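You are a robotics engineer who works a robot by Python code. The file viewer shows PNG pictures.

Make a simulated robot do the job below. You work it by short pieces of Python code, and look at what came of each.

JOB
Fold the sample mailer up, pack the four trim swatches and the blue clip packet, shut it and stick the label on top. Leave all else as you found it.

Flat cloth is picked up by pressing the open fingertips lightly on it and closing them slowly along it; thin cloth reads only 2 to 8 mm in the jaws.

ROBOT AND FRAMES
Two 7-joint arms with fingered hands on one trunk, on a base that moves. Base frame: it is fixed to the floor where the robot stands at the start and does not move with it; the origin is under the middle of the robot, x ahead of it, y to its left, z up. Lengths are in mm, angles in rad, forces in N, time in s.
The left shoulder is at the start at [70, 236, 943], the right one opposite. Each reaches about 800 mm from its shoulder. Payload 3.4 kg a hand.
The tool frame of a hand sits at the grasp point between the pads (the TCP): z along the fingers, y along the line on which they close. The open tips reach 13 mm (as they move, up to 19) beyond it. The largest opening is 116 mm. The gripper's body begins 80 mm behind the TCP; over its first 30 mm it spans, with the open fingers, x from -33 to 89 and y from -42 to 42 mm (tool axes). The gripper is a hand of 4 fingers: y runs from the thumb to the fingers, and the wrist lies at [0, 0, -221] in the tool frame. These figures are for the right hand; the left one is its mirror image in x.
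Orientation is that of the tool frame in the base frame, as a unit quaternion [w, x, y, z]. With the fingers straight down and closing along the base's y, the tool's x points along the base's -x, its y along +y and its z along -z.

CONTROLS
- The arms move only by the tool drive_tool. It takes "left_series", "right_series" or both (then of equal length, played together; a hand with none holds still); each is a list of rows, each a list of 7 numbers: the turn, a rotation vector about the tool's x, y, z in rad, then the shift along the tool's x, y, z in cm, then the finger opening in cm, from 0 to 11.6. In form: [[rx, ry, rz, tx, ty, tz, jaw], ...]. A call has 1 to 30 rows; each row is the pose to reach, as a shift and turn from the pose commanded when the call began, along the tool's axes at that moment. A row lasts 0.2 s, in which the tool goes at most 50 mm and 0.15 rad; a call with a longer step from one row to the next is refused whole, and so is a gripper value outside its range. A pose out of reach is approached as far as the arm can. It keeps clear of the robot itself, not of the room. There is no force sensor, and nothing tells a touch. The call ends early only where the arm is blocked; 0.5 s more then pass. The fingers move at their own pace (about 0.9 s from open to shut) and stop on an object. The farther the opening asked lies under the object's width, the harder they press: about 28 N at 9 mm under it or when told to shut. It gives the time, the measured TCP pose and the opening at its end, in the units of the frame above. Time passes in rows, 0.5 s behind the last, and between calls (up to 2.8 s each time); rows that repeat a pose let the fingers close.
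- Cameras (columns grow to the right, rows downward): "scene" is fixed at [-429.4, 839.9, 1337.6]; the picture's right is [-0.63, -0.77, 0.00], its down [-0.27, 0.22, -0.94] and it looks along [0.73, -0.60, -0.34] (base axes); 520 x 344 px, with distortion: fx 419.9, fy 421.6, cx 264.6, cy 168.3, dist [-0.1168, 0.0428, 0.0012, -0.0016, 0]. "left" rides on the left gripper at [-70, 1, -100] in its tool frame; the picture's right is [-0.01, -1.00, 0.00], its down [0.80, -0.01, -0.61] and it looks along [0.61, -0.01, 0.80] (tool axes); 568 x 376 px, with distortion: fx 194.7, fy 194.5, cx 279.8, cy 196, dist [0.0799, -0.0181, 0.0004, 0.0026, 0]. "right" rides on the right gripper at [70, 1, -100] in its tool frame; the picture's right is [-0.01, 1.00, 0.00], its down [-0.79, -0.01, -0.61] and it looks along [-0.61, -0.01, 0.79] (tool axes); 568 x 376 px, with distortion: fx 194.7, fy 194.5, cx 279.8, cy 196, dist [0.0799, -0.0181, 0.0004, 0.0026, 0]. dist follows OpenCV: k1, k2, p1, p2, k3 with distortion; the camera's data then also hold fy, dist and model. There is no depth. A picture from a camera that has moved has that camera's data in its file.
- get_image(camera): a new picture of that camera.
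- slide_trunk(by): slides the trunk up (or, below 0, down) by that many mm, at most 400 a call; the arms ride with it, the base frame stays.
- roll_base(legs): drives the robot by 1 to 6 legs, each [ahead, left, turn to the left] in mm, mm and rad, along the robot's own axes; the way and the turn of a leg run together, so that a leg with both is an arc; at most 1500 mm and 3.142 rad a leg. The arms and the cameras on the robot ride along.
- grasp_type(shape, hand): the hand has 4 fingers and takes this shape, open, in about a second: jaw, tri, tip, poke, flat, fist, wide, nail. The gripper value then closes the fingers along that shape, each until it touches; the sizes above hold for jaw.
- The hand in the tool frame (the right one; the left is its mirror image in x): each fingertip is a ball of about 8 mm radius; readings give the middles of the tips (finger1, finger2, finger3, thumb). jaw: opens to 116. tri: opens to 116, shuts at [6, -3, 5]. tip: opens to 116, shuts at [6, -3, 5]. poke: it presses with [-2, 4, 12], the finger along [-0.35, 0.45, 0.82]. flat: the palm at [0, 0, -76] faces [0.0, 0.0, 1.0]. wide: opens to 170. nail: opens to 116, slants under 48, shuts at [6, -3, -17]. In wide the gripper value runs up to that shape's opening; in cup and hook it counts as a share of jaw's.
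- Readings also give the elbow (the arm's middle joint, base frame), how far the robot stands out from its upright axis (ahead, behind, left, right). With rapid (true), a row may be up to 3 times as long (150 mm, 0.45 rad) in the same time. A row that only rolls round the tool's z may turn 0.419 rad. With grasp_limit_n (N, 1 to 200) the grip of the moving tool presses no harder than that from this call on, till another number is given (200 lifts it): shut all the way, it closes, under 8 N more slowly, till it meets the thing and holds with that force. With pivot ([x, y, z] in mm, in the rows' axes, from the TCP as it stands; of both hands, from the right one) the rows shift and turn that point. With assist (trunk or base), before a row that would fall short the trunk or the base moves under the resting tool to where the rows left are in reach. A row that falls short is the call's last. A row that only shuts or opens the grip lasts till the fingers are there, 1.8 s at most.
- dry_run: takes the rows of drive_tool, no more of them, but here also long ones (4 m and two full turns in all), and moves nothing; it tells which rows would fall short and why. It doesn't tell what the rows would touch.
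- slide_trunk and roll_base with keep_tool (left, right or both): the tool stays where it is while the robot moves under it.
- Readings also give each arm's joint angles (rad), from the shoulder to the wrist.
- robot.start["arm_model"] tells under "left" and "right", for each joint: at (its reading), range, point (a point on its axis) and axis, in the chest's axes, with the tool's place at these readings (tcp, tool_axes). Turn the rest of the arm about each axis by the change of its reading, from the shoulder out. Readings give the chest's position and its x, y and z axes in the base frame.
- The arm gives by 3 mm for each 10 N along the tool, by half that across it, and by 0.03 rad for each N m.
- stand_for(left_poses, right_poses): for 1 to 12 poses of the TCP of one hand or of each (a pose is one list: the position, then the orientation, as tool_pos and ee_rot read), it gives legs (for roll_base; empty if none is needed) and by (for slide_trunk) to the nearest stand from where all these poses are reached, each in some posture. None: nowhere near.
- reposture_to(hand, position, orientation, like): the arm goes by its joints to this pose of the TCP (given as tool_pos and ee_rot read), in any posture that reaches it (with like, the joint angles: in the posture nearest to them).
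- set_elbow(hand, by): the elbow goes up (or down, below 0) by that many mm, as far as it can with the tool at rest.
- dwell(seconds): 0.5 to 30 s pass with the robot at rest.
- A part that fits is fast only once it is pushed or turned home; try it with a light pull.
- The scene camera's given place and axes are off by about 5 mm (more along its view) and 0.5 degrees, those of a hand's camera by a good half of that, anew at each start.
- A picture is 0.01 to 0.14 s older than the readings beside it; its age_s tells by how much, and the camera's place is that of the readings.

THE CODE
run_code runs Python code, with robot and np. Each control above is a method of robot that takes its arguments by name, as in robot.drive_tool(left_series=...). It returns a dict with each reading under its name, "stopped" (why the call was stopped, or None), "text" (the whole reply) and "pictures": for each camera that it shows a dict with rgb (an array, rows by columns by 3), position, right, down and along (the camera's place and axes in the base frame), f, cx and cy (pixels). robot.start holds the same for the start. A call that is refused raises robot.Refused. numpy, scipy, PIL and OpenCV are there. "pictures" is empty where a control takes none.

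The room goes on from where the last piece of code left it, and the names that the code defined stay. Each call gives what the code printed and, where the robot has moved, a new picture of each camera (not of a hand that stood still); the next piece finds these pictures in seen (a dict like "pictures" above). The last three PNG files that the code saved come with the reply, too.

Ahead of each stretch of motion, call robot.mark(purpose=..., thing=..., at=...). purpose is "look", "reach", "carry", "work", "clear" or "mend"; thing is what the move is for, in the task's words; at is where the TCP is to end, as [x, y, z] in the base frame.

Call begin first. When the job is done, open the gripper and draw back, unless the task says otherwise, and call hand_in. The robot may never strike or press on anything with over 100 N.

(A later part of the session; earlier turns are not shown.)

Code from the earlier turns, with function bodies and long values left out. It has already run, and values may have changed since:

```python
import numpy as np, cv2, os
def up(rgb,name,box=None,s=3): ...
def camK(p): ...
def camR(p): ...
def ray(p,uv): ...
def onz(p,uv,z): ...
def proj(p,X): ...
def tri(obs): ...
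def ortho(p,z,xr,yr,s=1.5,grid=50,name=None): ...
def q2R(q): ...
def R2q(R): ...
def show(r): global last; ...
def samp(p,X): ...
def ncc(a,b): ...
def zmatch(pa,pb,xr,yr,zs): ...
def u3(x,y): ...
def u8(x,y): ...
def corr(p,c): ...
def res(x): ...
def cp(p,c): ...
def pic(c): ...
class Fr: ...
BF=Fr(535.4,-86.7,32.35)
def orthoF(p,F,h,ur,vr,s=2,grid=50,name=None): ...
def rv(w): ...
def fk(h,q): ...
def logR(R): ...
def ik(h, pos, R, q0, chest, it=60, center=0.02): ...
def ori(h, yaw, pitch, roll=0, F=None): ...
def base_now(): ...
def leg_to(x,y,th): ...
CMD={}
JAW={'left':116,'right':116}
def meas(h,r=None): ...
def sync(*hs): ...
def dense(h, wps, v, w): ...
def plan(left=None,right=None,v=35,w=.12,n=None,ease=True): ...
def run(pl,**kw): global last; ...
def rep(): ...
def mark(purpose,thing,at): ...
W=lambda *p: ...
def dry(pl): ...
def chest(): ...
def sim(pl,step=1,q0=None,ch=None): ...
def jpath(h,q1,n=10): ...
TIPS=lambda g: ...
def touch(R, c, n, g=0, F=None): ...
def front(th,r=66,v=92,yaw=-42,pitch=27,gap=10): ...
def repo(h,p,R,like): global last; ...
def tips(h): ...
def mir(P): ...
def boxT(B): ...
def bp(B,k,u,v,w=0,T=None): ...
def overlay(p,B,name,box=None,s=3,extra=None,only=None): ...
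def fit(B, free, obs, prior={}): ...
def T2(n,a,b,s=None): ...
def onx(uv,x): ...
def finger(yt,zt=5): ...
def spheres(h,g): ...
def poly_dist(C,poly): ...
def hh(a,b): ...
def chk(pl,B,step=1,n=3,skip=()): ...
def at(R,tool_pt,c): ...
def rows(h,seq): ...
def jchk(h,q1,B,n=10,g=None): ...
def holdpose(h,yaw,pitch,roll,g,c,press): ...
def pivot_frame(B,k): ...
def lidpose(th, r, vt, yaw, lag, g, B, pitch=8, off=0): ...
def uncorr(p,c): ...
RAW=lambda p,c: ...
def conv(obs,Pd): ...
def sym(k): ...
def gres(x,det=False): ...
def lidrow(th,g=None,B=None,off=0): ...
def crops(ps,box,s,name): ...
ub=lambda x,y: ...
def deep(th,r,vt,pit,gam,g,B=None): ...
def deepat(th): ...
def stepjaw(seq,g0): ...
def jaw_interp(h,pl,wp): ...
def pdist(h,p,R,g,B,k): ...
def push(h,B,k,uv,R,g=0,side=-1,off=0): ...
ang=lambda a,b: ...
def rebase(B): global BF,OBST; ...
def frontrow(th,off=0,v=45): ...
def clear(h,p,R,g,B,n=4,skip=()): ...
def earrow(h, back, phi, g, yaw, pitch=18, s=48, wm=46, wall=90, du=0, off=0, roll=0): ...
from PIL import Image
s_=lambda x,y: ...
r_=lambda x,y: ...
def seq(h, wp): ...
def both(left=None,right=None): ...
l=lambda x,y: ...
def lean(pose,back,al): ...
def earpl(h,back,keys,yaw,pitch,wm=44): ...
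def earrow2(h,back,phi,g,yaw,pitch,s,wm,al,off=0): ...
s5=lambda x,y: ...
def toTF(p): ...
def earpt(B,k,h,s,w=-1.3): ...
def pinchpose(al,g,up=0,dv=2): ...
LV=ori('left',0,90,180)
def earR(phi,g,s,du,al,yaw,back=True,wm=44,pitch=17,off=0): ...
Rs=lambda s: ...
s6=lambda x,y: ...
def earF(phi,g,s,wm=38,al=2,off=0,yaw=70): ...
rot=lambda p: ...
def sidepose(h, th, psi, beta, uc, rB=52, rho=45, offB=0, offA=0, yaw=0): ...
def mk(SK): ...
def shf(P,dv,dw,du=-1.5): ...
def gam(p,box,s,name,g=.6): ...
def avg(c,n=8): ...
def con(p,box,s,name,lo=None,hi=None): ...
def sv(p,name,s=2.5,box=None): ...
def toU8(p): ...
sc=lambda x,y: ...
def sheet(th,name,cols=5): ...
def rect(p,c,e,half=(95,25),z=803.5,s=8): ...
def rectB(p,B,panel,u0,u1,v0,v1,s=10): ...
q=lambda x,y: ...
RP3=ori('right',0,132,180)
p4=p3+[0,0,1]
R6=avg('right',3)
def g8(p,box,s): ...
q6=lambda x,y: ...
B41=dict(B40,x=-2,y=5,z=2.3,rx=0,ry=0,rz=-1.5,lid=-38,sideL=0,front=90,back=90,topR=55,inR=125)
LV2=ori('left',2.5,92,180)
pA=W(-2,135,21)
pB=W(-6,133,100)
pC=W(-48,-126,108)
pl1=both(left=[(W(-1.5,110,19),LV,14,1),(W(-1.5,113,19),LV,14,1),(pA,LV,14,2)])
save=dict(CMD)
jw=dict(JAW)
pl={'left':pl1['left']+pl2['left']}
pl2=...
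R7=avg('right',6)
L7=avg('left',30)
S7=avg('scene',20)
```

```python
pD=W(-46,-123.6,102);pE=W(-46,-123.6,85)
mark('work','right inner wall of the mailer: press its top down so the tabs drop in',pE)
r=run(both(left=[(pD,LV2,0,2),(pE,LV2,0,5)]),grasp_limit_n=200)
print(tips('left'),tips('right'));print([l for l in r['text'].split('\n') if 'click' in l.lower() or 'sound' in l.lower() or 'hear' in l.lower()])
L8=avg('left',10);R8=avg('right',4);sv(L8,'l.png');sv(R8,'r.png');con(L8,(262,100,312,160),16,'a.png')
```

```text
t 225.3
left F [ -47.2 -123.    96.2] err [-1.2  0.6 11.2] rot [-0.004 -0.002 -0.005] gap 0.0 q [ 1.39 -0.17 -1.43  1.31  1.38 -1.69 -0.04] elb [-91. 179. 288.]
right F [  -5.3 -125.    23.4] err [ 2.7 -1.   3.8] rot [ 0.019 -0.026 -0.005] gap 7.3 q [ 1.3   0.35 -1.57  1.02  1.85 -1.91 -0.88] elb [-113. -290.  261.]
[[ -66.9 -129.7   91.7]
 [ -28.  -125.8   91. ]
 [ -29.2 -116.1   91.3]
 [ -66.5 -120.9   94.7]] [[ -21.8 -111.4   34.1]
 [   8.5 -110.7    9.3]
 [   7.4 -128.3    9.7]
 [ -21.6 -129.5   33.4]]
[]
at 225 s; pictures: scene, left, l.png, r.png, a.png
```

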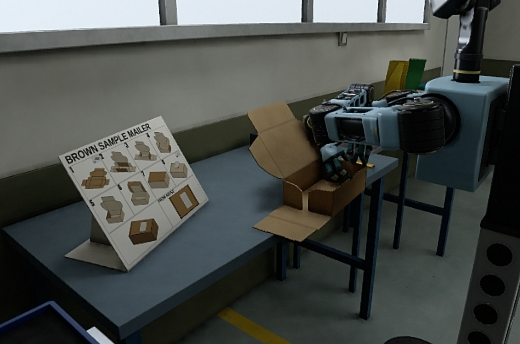

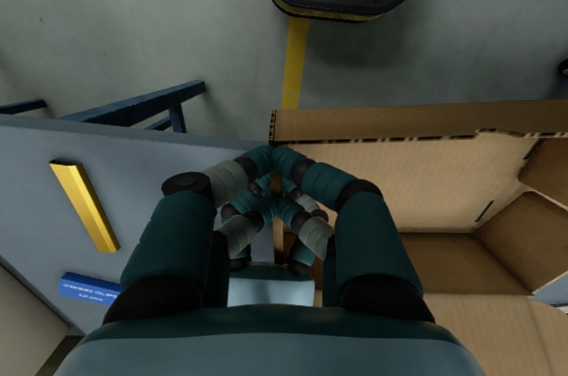

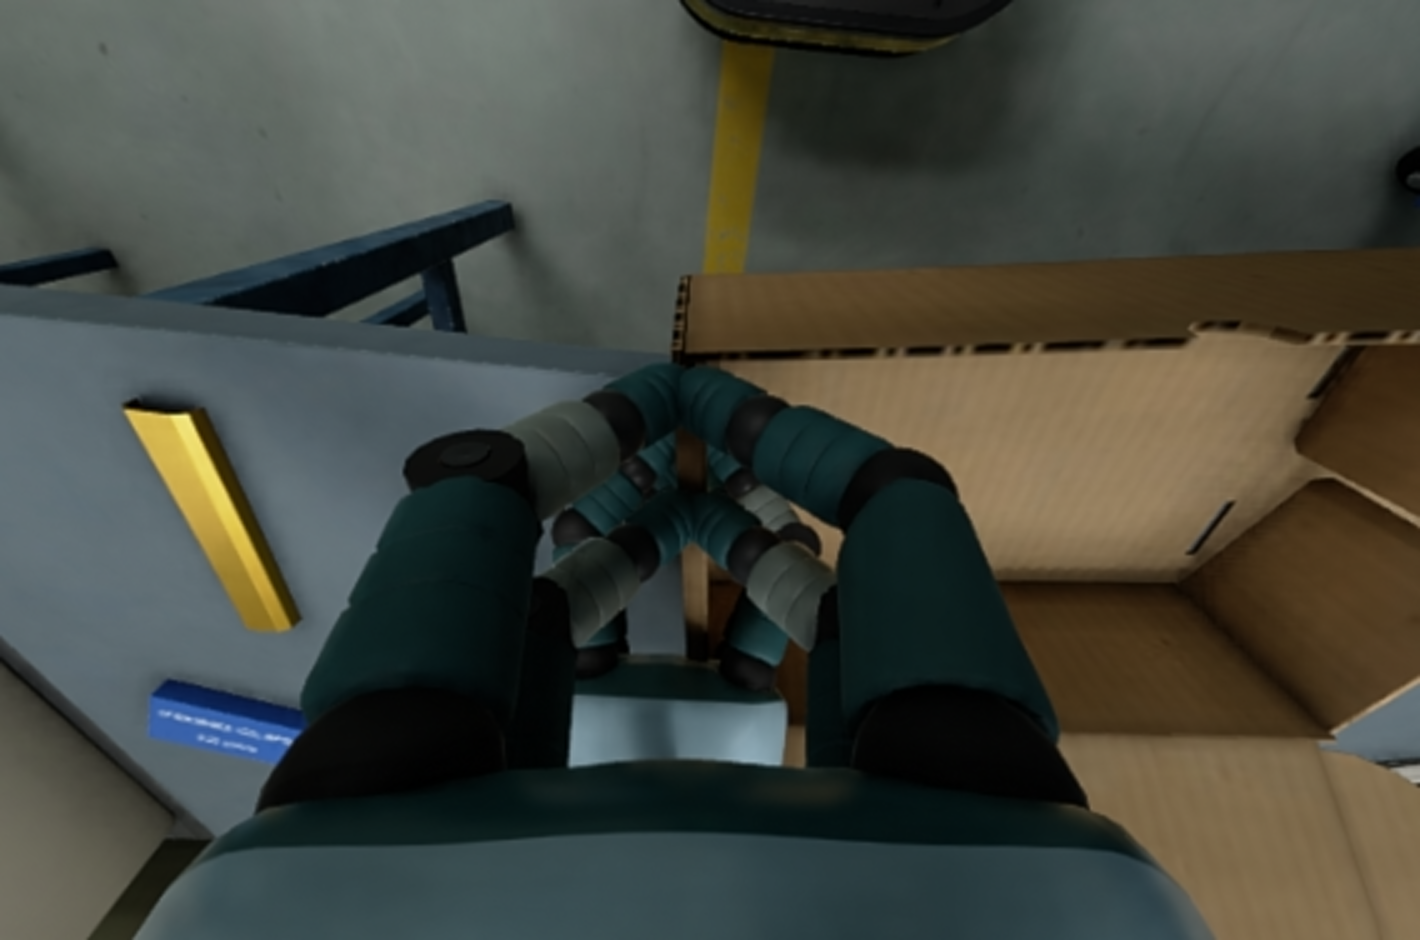

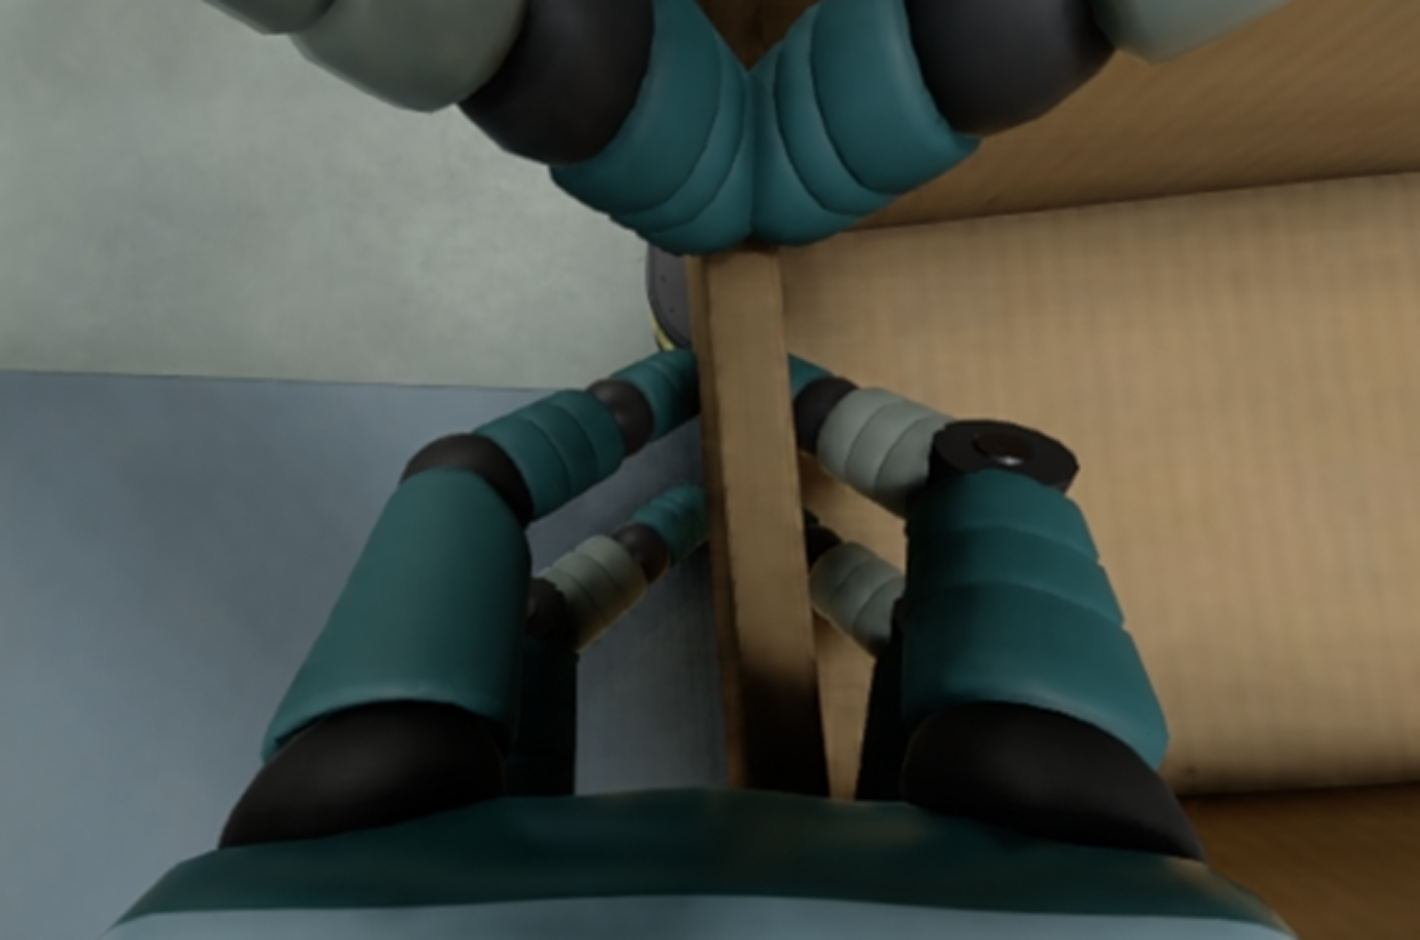

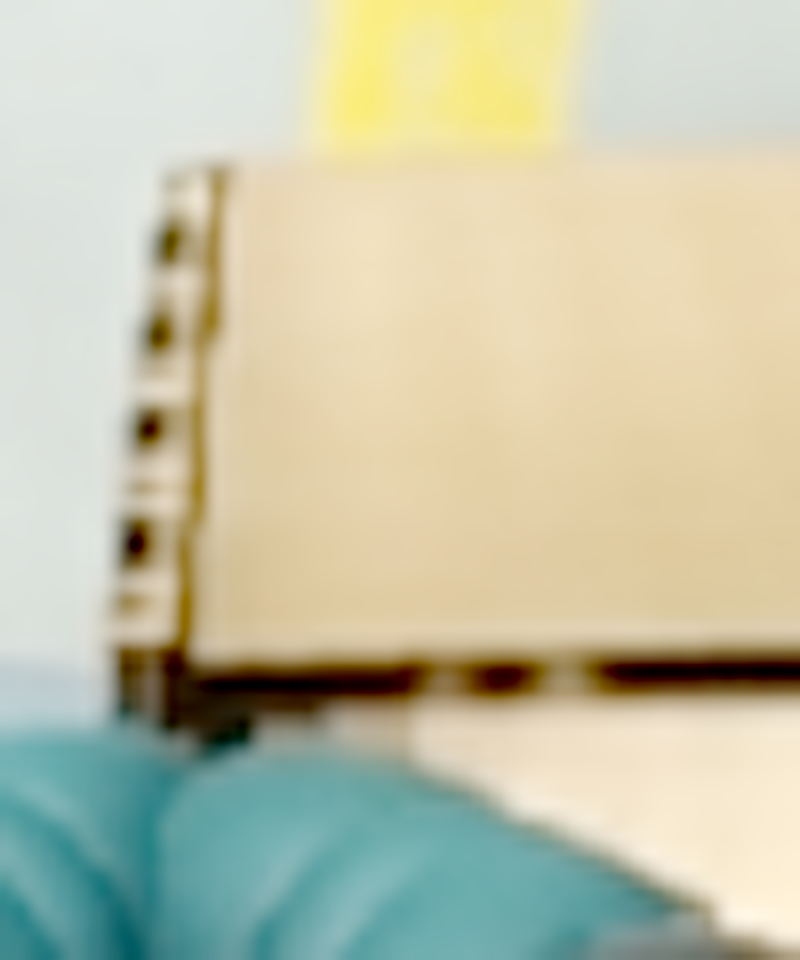

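```python
p5=p4+[0,0,1.5]
mark('work','right inner wall of the mailer: ease the squeeze while the top is pressed',p5)
r=run(both(right=[(p5,RP3,0,1),(p5,RP3,0,3)]),grasp_limit_n=7)
print(tips('left'),tips('right'));print([l for l in r['text'].split('\n') if 'click' in l.lower() or 'sound' in l.lower() or 'hear' in l.lower()])
L9=avg('left',10);R9=avg('right',6);sv(R9,'r.png');con(L9,(262,100,312,160),16,'a.png')
Image.fromarray(np.concatenate([con(x,(265,90,345,320),4,None) for x in (R7,R8,R9)],1)).save('b.png')
```

```text
t 226.8
left F [ -47.3 -123.4   96. ] err [-1.3  0.2 11. ] rot [-0.003 -0.    -0.007] gap 0.0 q [ 1.39 -0.17 -1.43  1.31  1.38 -1.69 -0.04] elb [-94. 176. 286.]
right F [  -5.  -125.7   24.3] err [ 3.1 -1.7  3.2] rot [ 0.007 -0.02  -0.002] gap 7.4 q [ 1.3   0.34 -1.57  1.02  1.85 -1.92 -0.88] elb [-113. -287.  263.]
[[ -65.9 -131.7   90.1]
 [ -28.1 -126.4   90.7]
 [ -28.1 -114.6   91.7]
 [ -66.2 -120.5   93.8]] [[ -22.  -111.7   33.9]
 [   8.5 -109.6   10.3]
 [   7.7 -129.1   10.6]
 [ -21.3 -131.8   33.5]]
[]
at 227 s; pictures: scene, r.png, a.png, b.png
```

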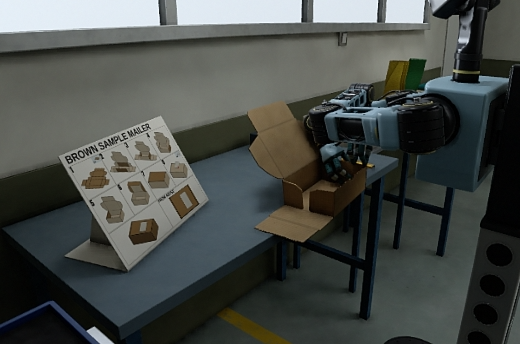

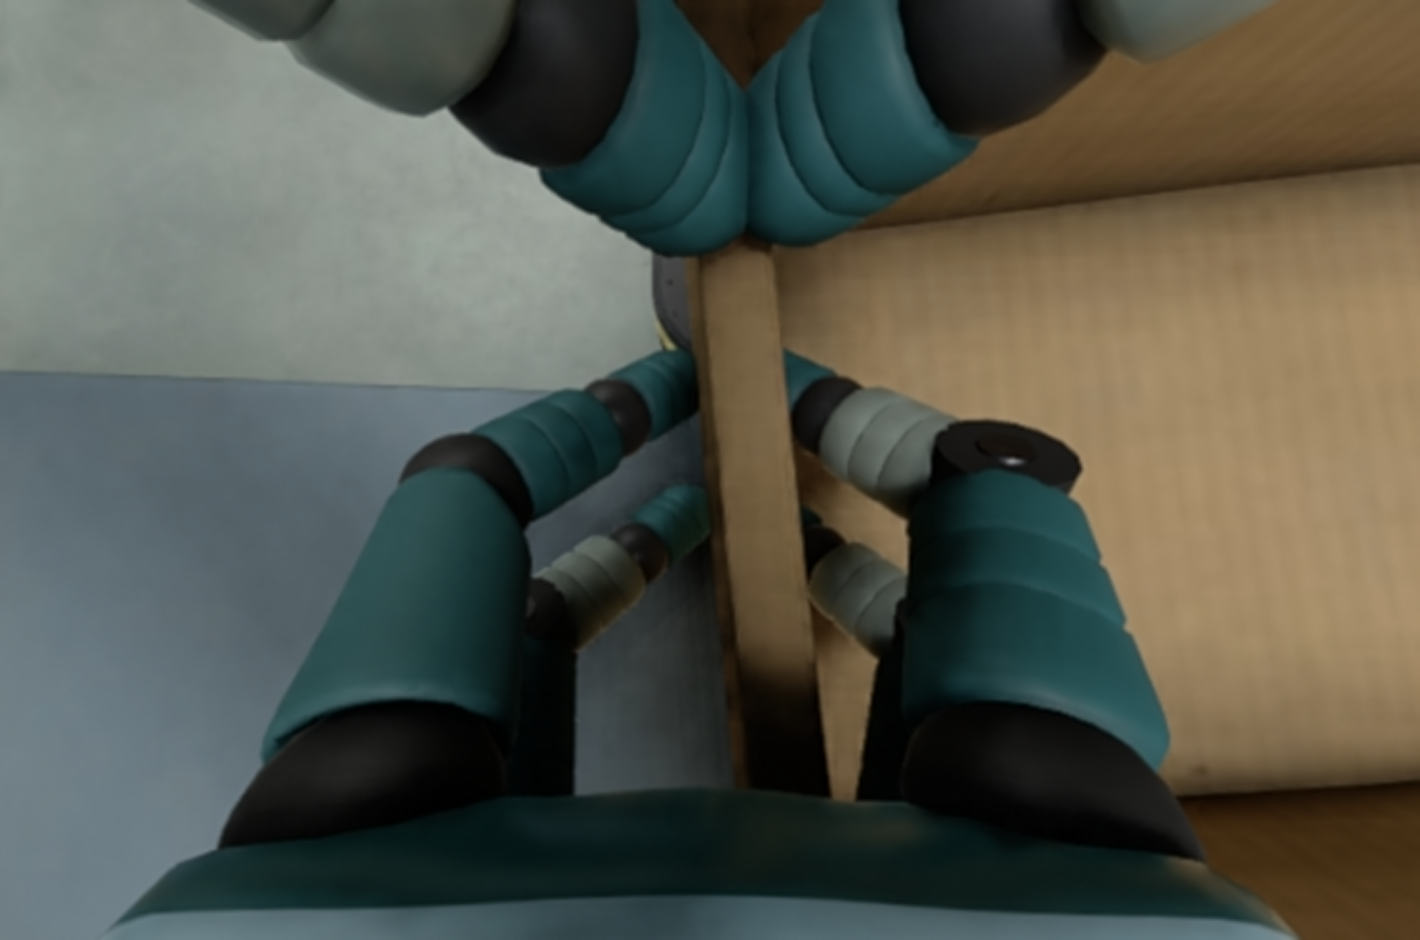

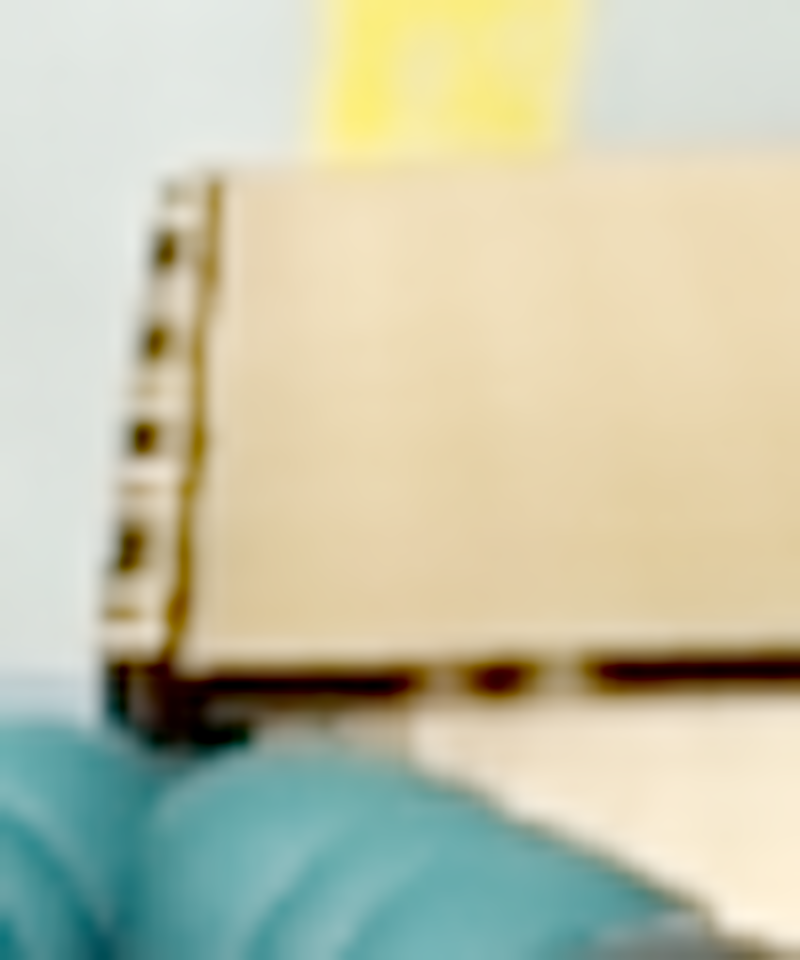

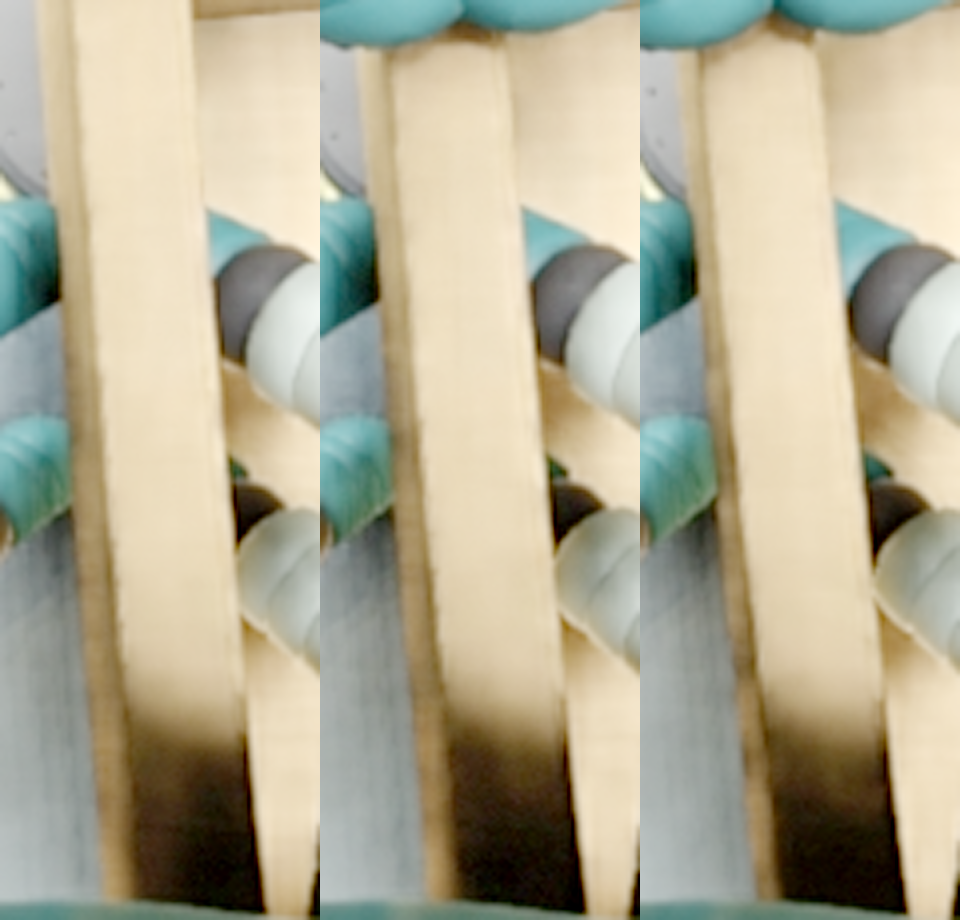

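```python
pF=W(-44,-123.6,102);pG=W(-44,-116.3,102);pH=W(-44,-116.3,83)
mark('work','right inner wall of the mailer: press its top down so the tabs drop in',pH)
r=run(both(left=[(pF,LV2,0,2),(pG,LV2,0,2),(pH,LV2,0,5)]),grasp_limit_n=200)
print(tips('left'),tips('right'));print([l for l in r['text'].split('\n') if 'click' in l.lower() or 'sound' in l.lower() or 'hear' in l.lower()])
L10=avg('left',10);R10=avg('right',6);sv(R10,'r.png');con(L10,(250,100,320,270),6,'a.png')
Image.fromarray(np.concatenate([con(x,(265,90,345,320),4,None) for x in (R7,R9,R10)],1)).save('b.png')
```

```text
t 229.2
left F [ -45.1 -120.3   97.5] err [-1.1 -4.  14.5] rot [-0.019 -0.013 -0.007] gap 0.0 q [ 1.38 -0.14 -1.42  1.35  1.37 -1.68 -0.03] elb [-89. 183. 286.]
right F [  -5.2 -125.5   24.3] err [ 2.8 -1.5  3.2] rot [ 0.01  -0.016 -0.001] gap 7.3 q [ 1.3   0.33 -1.57  1.01  1.85 -1.92 -0.88] elb [-111. -282.  262.]
[[ -64.2 -125.9   94.2]
 [ -25.8 -120.2   94.9]
 [ -26.9 -111.7   91.6]
 [ -63.8 -116.7   94. ]] [[ -21.9 -110.6   33.3]
 [   8.2 -109.4   10.3]
 [   7.1 -130.6    9.3]
 [ -22.1 -132.4   33.8]]
[]
at 229 s; pictures: scene, left, r.png, a.png, b.png
```

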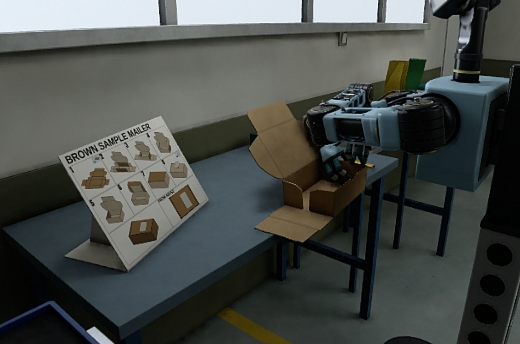

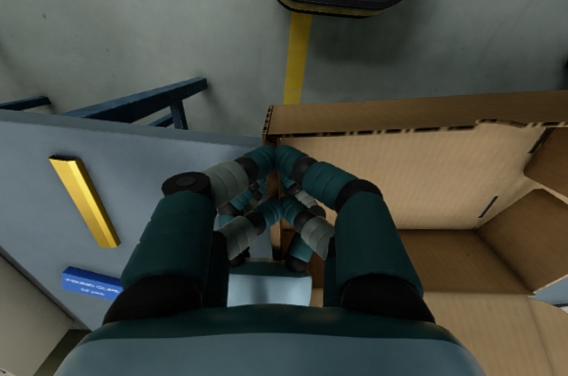

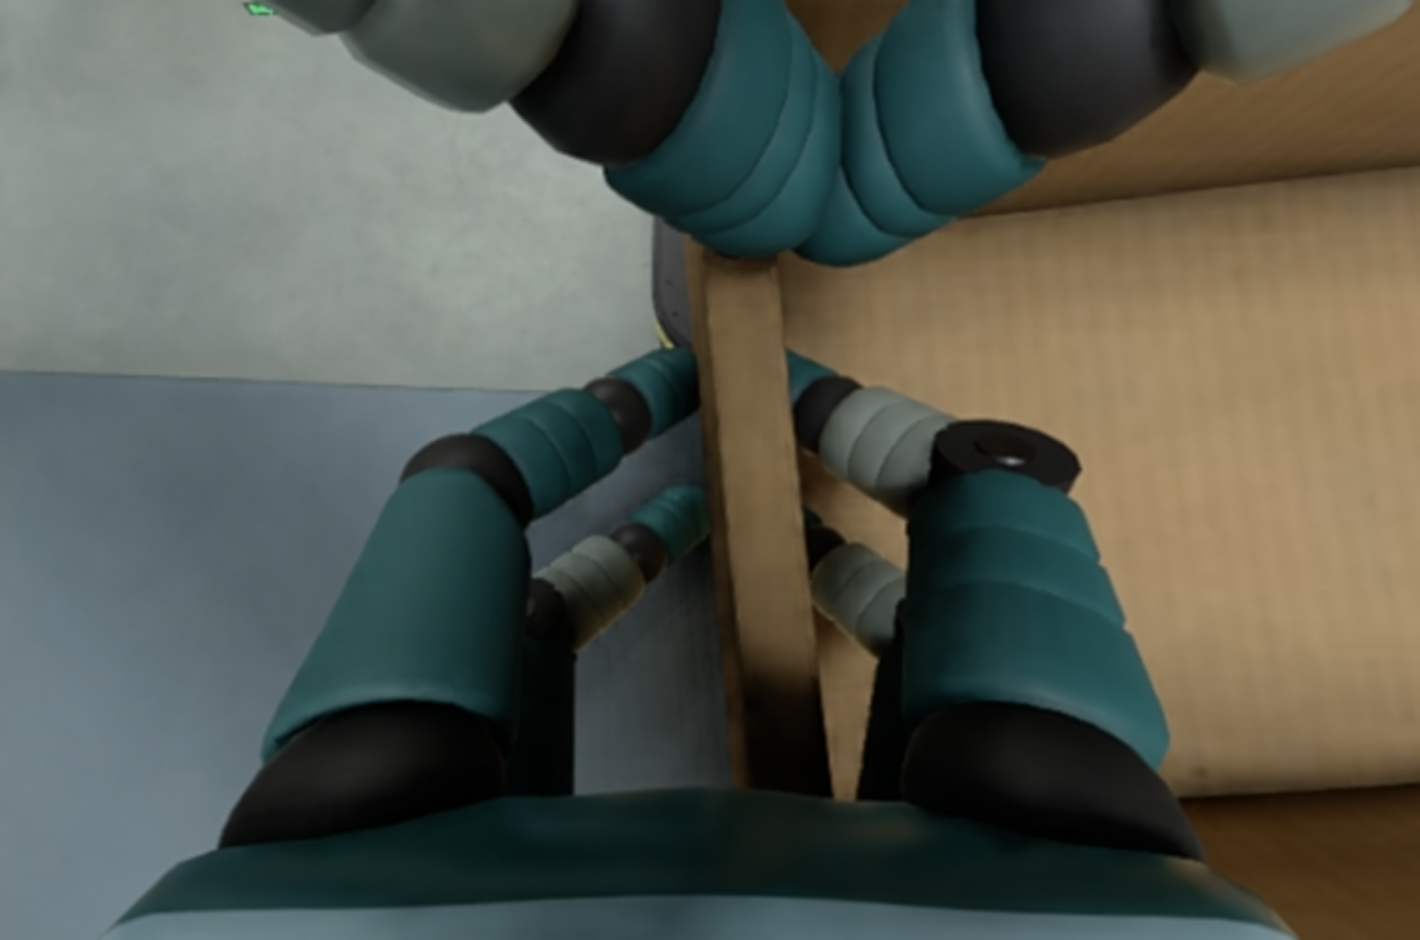

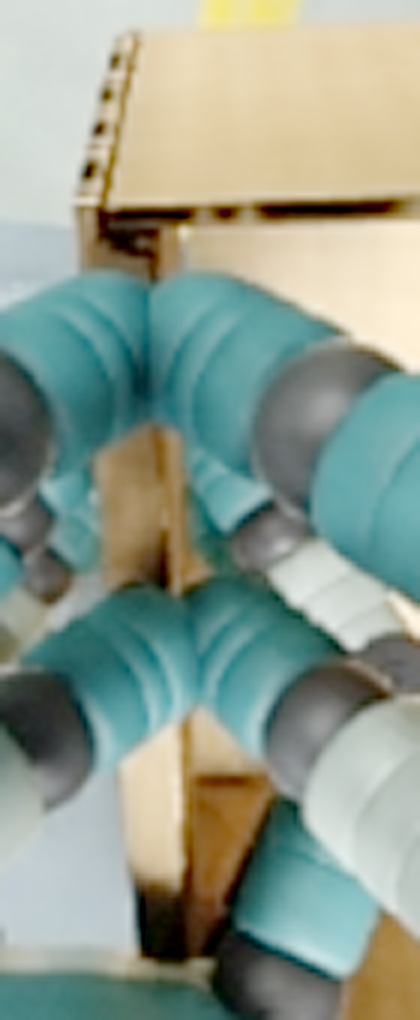

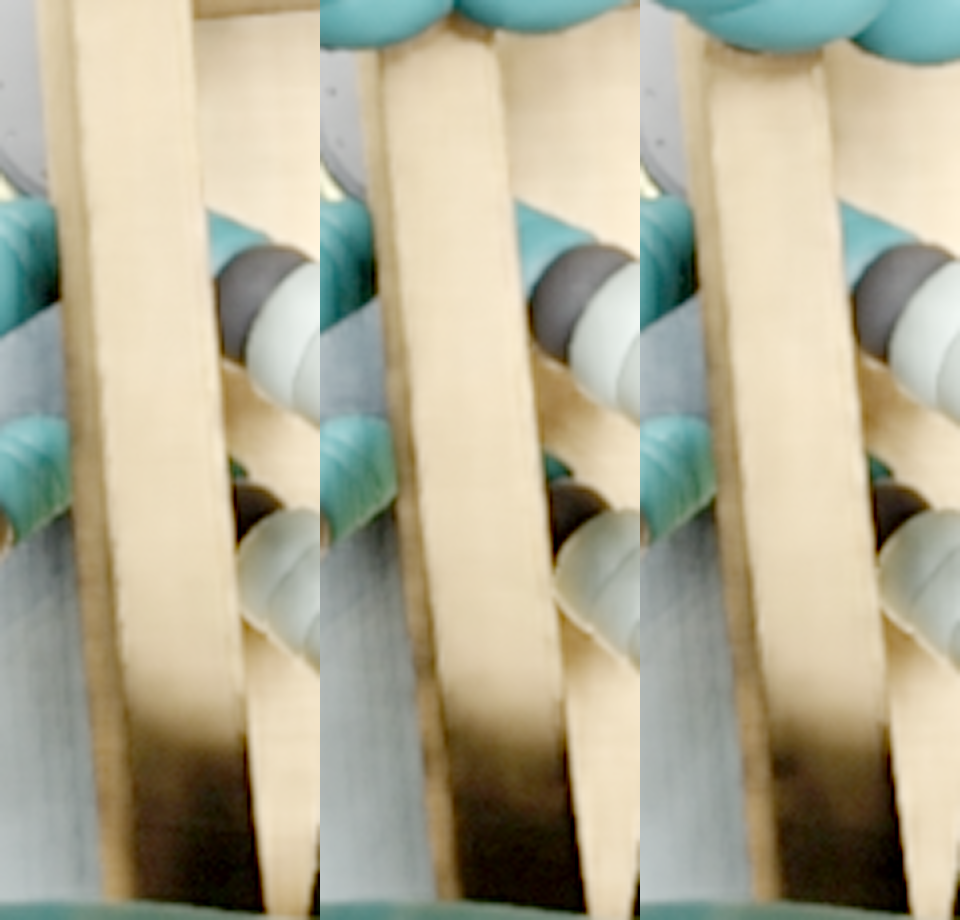

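```python
L10=avg('left',16);S10=avg('scene',16)
con(L10,(330,80,568,376),4,'l.png');con(S10,(255,150,375,250),10,'s.png')
```

```text
at 229 s; pictures: l.png, s.png
```

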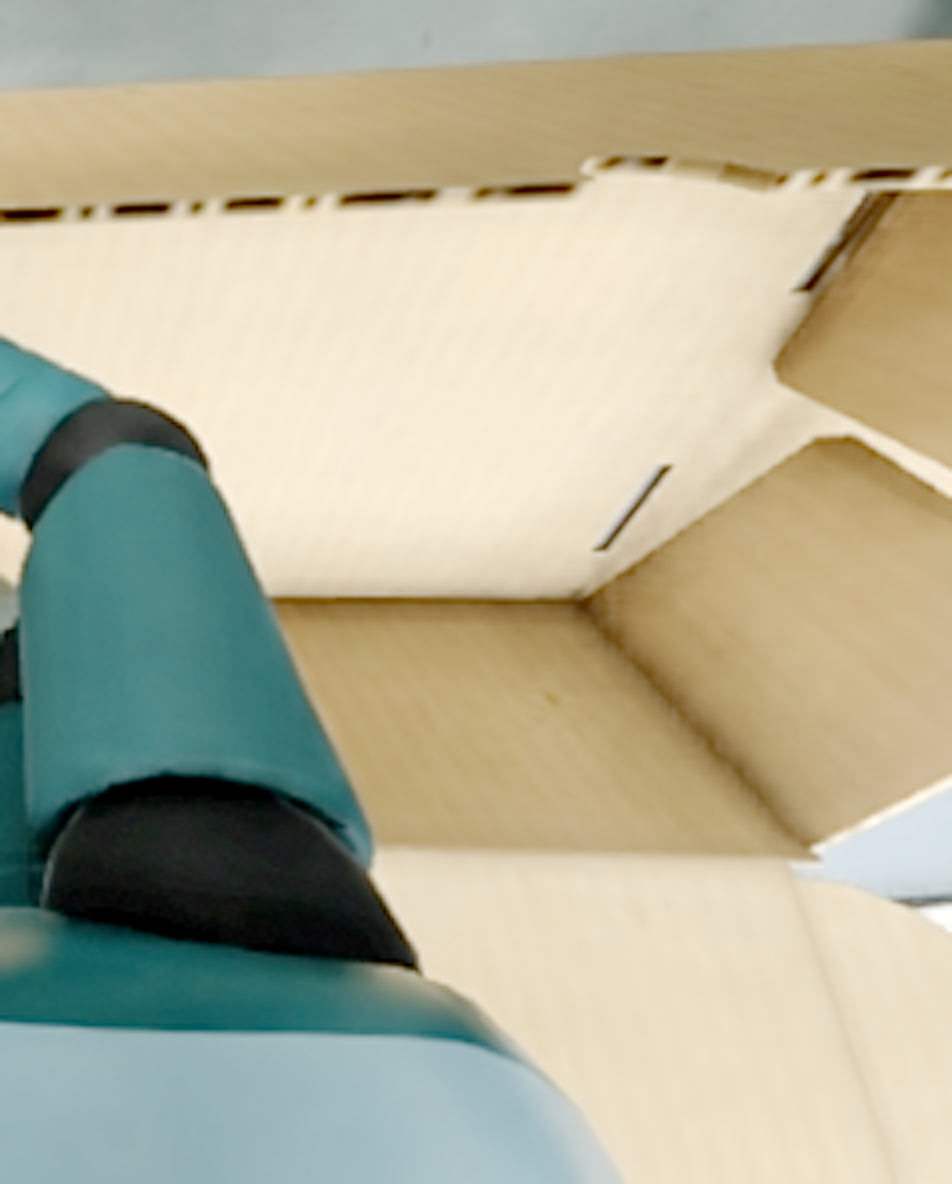

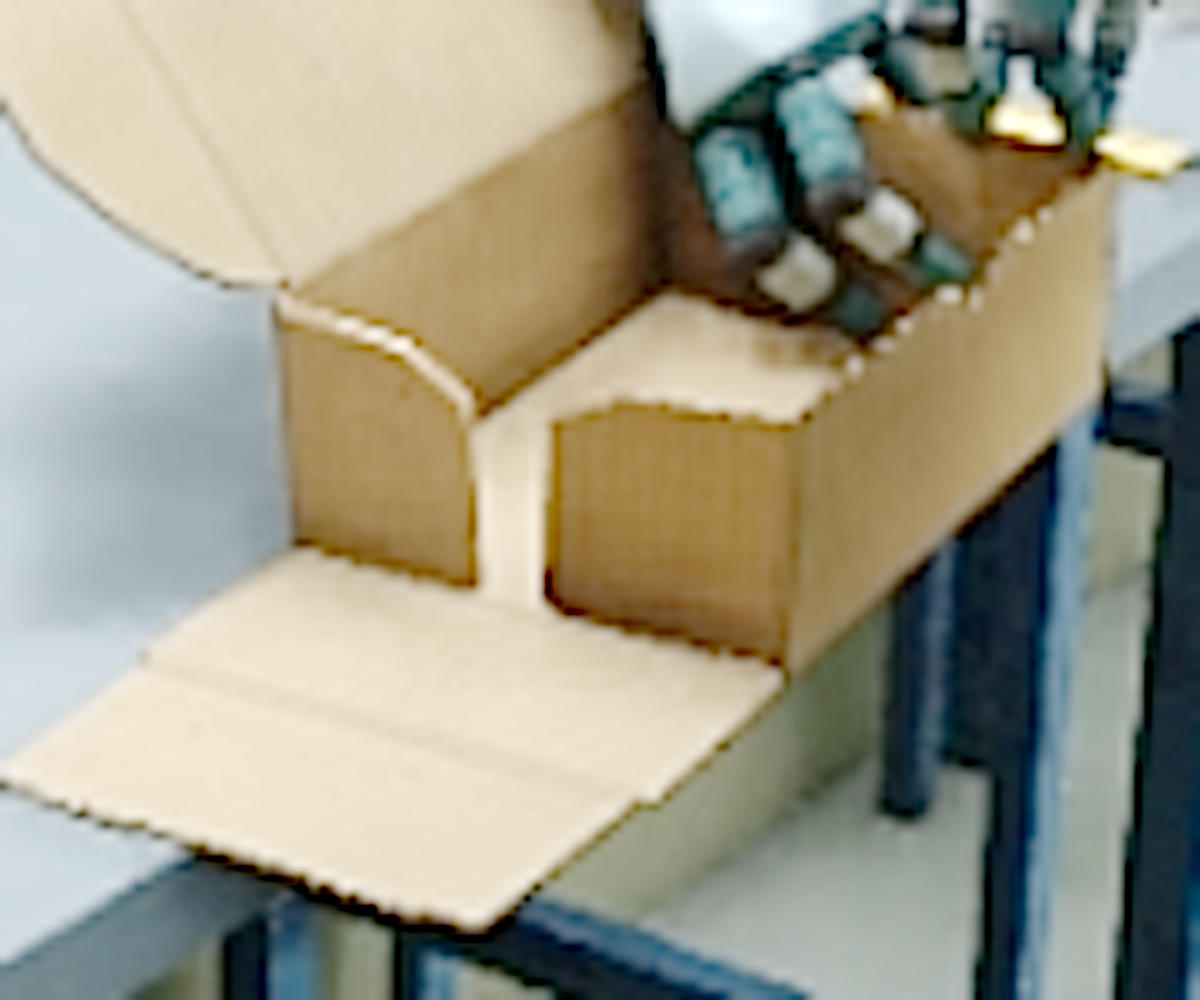

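```python
lq=lambda x,y:np.array([(x+.5)/4-.5+330,(y+.5)/4-.5+80]);sq=lambda x,y:np.array([(x+.5)/10-.5+255,(y+.5)/10-.5+150])
obs=[(L10,('base',60.6,122.3),lq(594,549)),(L10,('base',26.6,122.3),lq(660,466)),(L10,('base',-26.6,122.3),lq(795,291)),(L10,('base',80.7,126),lq(585,598)),
(L10,('back',164,127),lq(818,858)),(L10,('back',164,119),lq(790,858)),(L10,('eBL',84,201),lq(815,438)),(L10,('eBL',88,205),lq(852,437)),(L10,('eFL',-84,201),lq(776,360)),(L10,('eFL',-88,205),lq(778,380)),
(L10,('front',-163,-10),lq(582,190)),(L10,('front',-163,10),lq(782,186)),
(L10,('sideR',-83,-131),np.array([(130+.5)/6-.5+250,(35+.5)/6-.5+100])),(L10,('sideR',-83,-214),np.array([(92+.5)/6-.5+250,(205+.5)/6-.5+100])),
(S10,('inL',76,302),sq(0,775)),(S10,('inL',-76,302),sq(487,925)),(S10,('sideL',-83,131),sq(785,678)),(S10,('sideL',83,131),sq(295,547)),(S10,('front',-163,127),sq(797,420)),(S10,('back',164,127),sq(278,292)),
(S10,('eBL',146,205),sq(472,415)),(S10,('eFL',-146,205),sq(555,420)),(S10,('eBL',88,205),sq(477,580)),(S10,('eFL',-88,205),sq(548,595)),(S10,('eBL',158,180),sq(400,345)),(S10,('eFL',-158,180),sq(630,403))]
B42=fit(dict(B41,eFL=95,eBL=85,x=-2,y=7,rz=3.5),['x','y','z','rx','ry','rz','sideL','sideR','front','back','eFL','eBL'],obs,dict(z=2))
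overlay(toU8(gam(L10) if 0 else L10),B42,'l.png',s=2.5);overlay(toU8(S10),B42,'s.png',(240,100,390,250),7);overlay(toU8(R10),B42,'r.png',s=2.5)
```

```text
{'x': -1.5, 'y': 8.3, 'z': 3.1, 'rx': -0.5, 'ry': -0.4, 'rz': 4.7, 'sideL': 0.8, 'sideR': 90.3, 'front': 89.9, 'back': 83.6, 'eFL': 87.8, 'eBL': 75.8} res [1.2 0.4 0.  3.  0.6 1.2 1.1 1.2 0.5 0.3 2.5 7.3 0.5 0.7 1.1 0.6 0.5 1.  0.2 0.3 1.6 0.4 0.8 0.5 0.6 0.5]
at 229 s; pictures: l.png, s.png, r.png
```

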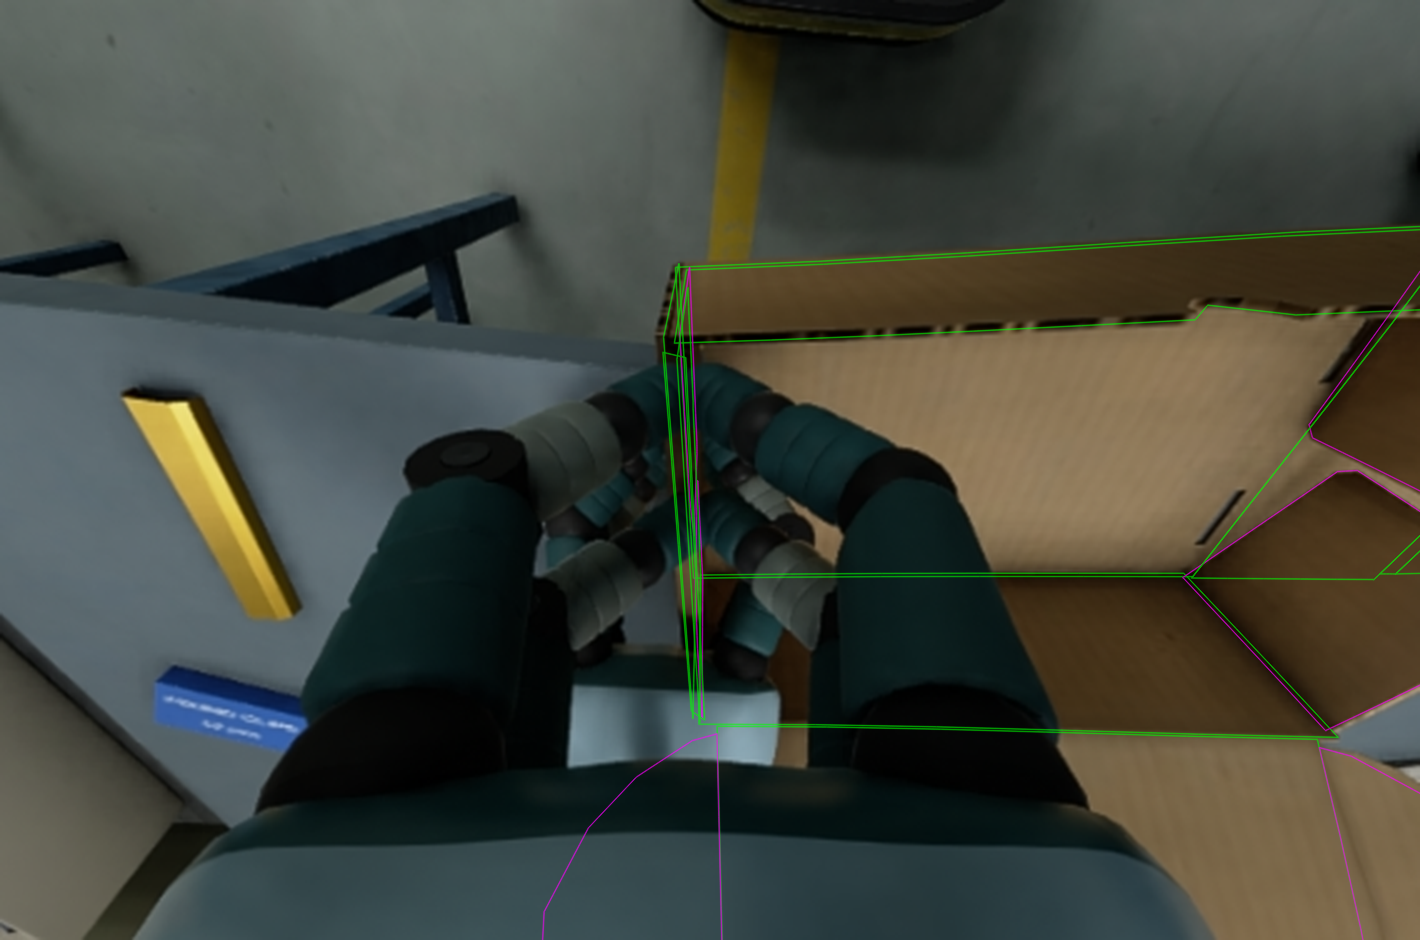

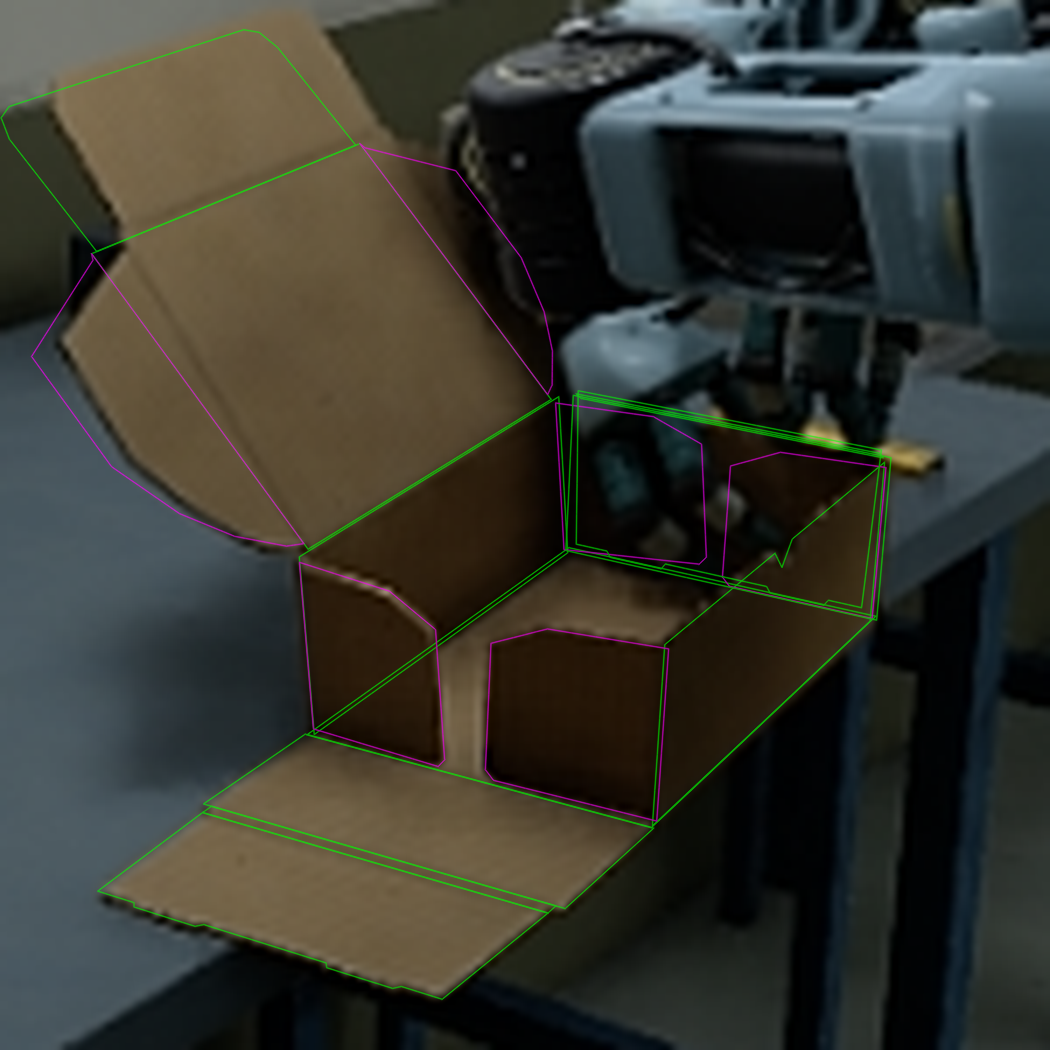

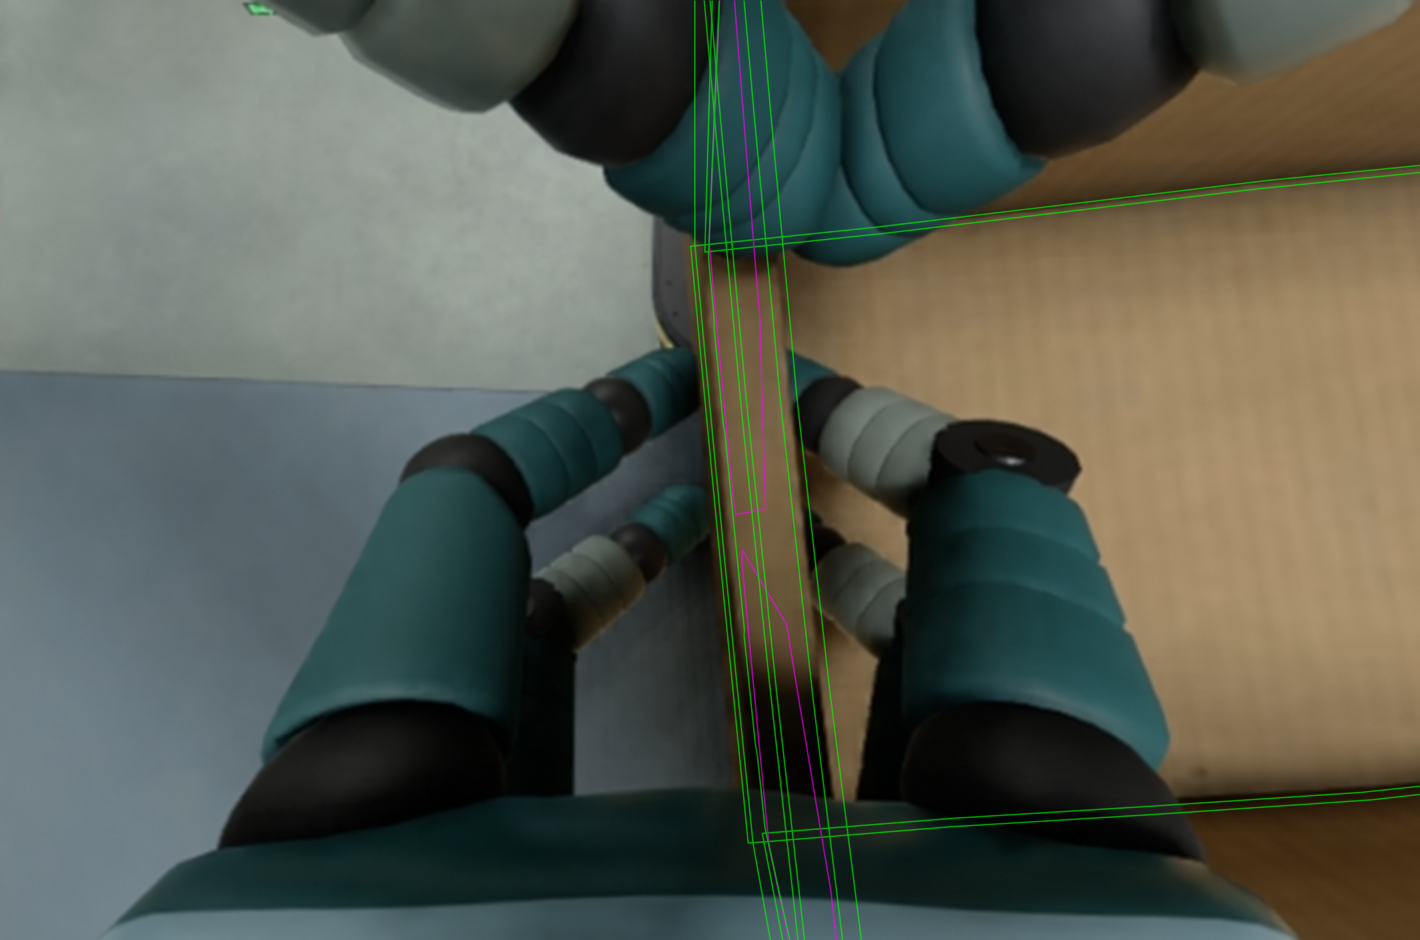

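```python
pm,Rm=meas('right')
for nm,px in [('low back corner',sq(690,135)),('front low',sq(885,15))]:
    d=np.squeeze(ray(S10,px));o=np.array(S10['position']);
    for yy in (30,38,42):
        t=(yy-(o-pm)@Rm[:,1])/(d@Rm[:,1]);X=o+d*t;print(nm,yy,((X-pm)@Rm).round(0),BF.l(X).round(0))
for nm,P_ in [('R6',R6),('R7',R7),('R8',R8),('R9',R9),('R10',R10)]:
    a=P_['rgb'].mean(2);o=[]
    for y in (118,126):
        pr=a[y-2:y+3,268:325].mean(0);o.append(pr)
    g=np.abs(np.diff(o[1]));print(nm,np.round(o[1][4:52]).astype(int).tolist(),'floor',a[120:130,345:365].mean().round())
```

```text
low back corner 30 [-29.  30. -84.] [ 72. -96.  69.]
low back corner 38 [-23.  38. -84.] [ 68. -88.  72.]
low back corner 42 [-21.  42. -83.] [ 65. -84.  74.]
front low 30 [ 62.  30. -80.] [  1. -97. 126.]
front low 38 [ 67.  38. -80.] [ -3. -89. 129.]
front low 42 [ 69.  42. -80.] [ -5. -85. 130.]
R6 [63, 63, 62, 62, 64, 61, 59, 60, 61, 62, 59, 62, 79, 91, 99, 103, 105, 107, 109, 109, 110, 111, 111, 111, 112, 113, 113, 113, 113, 114, 114, 115, 115, 116, 115, 115, 115, 115, 113, 114, 109, 99, 91, 92, 94, 94, 94, 94] floor 112.0
R7 [56, 55, 55, 55, 58, 61, 60, 59, 59, 59, 57, 52, 53, 64, 78, 86, 88, 89, 89, 89, 90, 89, 89, 89, 89, 90, 90, 91, 90, 90, 90, 89, 89, 89, 89, 90, 90, 92, 92, 90, 92, 91, 84, 83, 84, 84, 83, 83] floor 105.0
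R8 [56, 55, 54, 55, 60, 58, 55, 53, 52, 50, 46, 49, 63, 73, 74, 75, 76, 77, 78, 79, 79, 79, 80, 80, 81, 83, 84, 85, 85, 85, 85, 86, 86, 86, 86, 87, 87, 87, 84, 85, 80, 71, 68, 70, 72, 73, 75, 76] floor 105.0
R9 [59, 59, 59, 60, 62, 58, 56, 54, 48, 52, 65, 75, 80, 81, 82, 83, 84, 85, 86, 87, 88, 89, 89, 89, 90, 91, 93, 92, 93, 94, 94, 93, 93, 93, 93, 92, 90, 91, 88, 75, 69, 69, 70, 73, 75, 75, 77, 78] floor 109.0
R10 [59, 59, 58, 59, 61, 59, 57, 56, 55, 52, 55, 72, 86, 86, 86, 86, 85, 86, 87, 88, 88, 89, 88, 88, 88, 88, 88, 87, 86, 85, 85, 85, 86, 87, 88, 90, 92, 89, 89, 85, 74, 57, 57, 61, 64, 67, 69, 71] floor 110.0
at 229 s; pictures: none, as the robot has not moved
```

```python
L10=avg('left',60)
a=con(L10,(256,124,290,152),28,None)
Image.fromarray(a).save('a.png')
b=con(L7,(268,128,302,156),28,None);Image.fromarray(b).save('b.png')
con(L10,(255,160,295,200),24,'c.png')
```

```text
at 229 s; pictures: a.png, b.png, c.png
```

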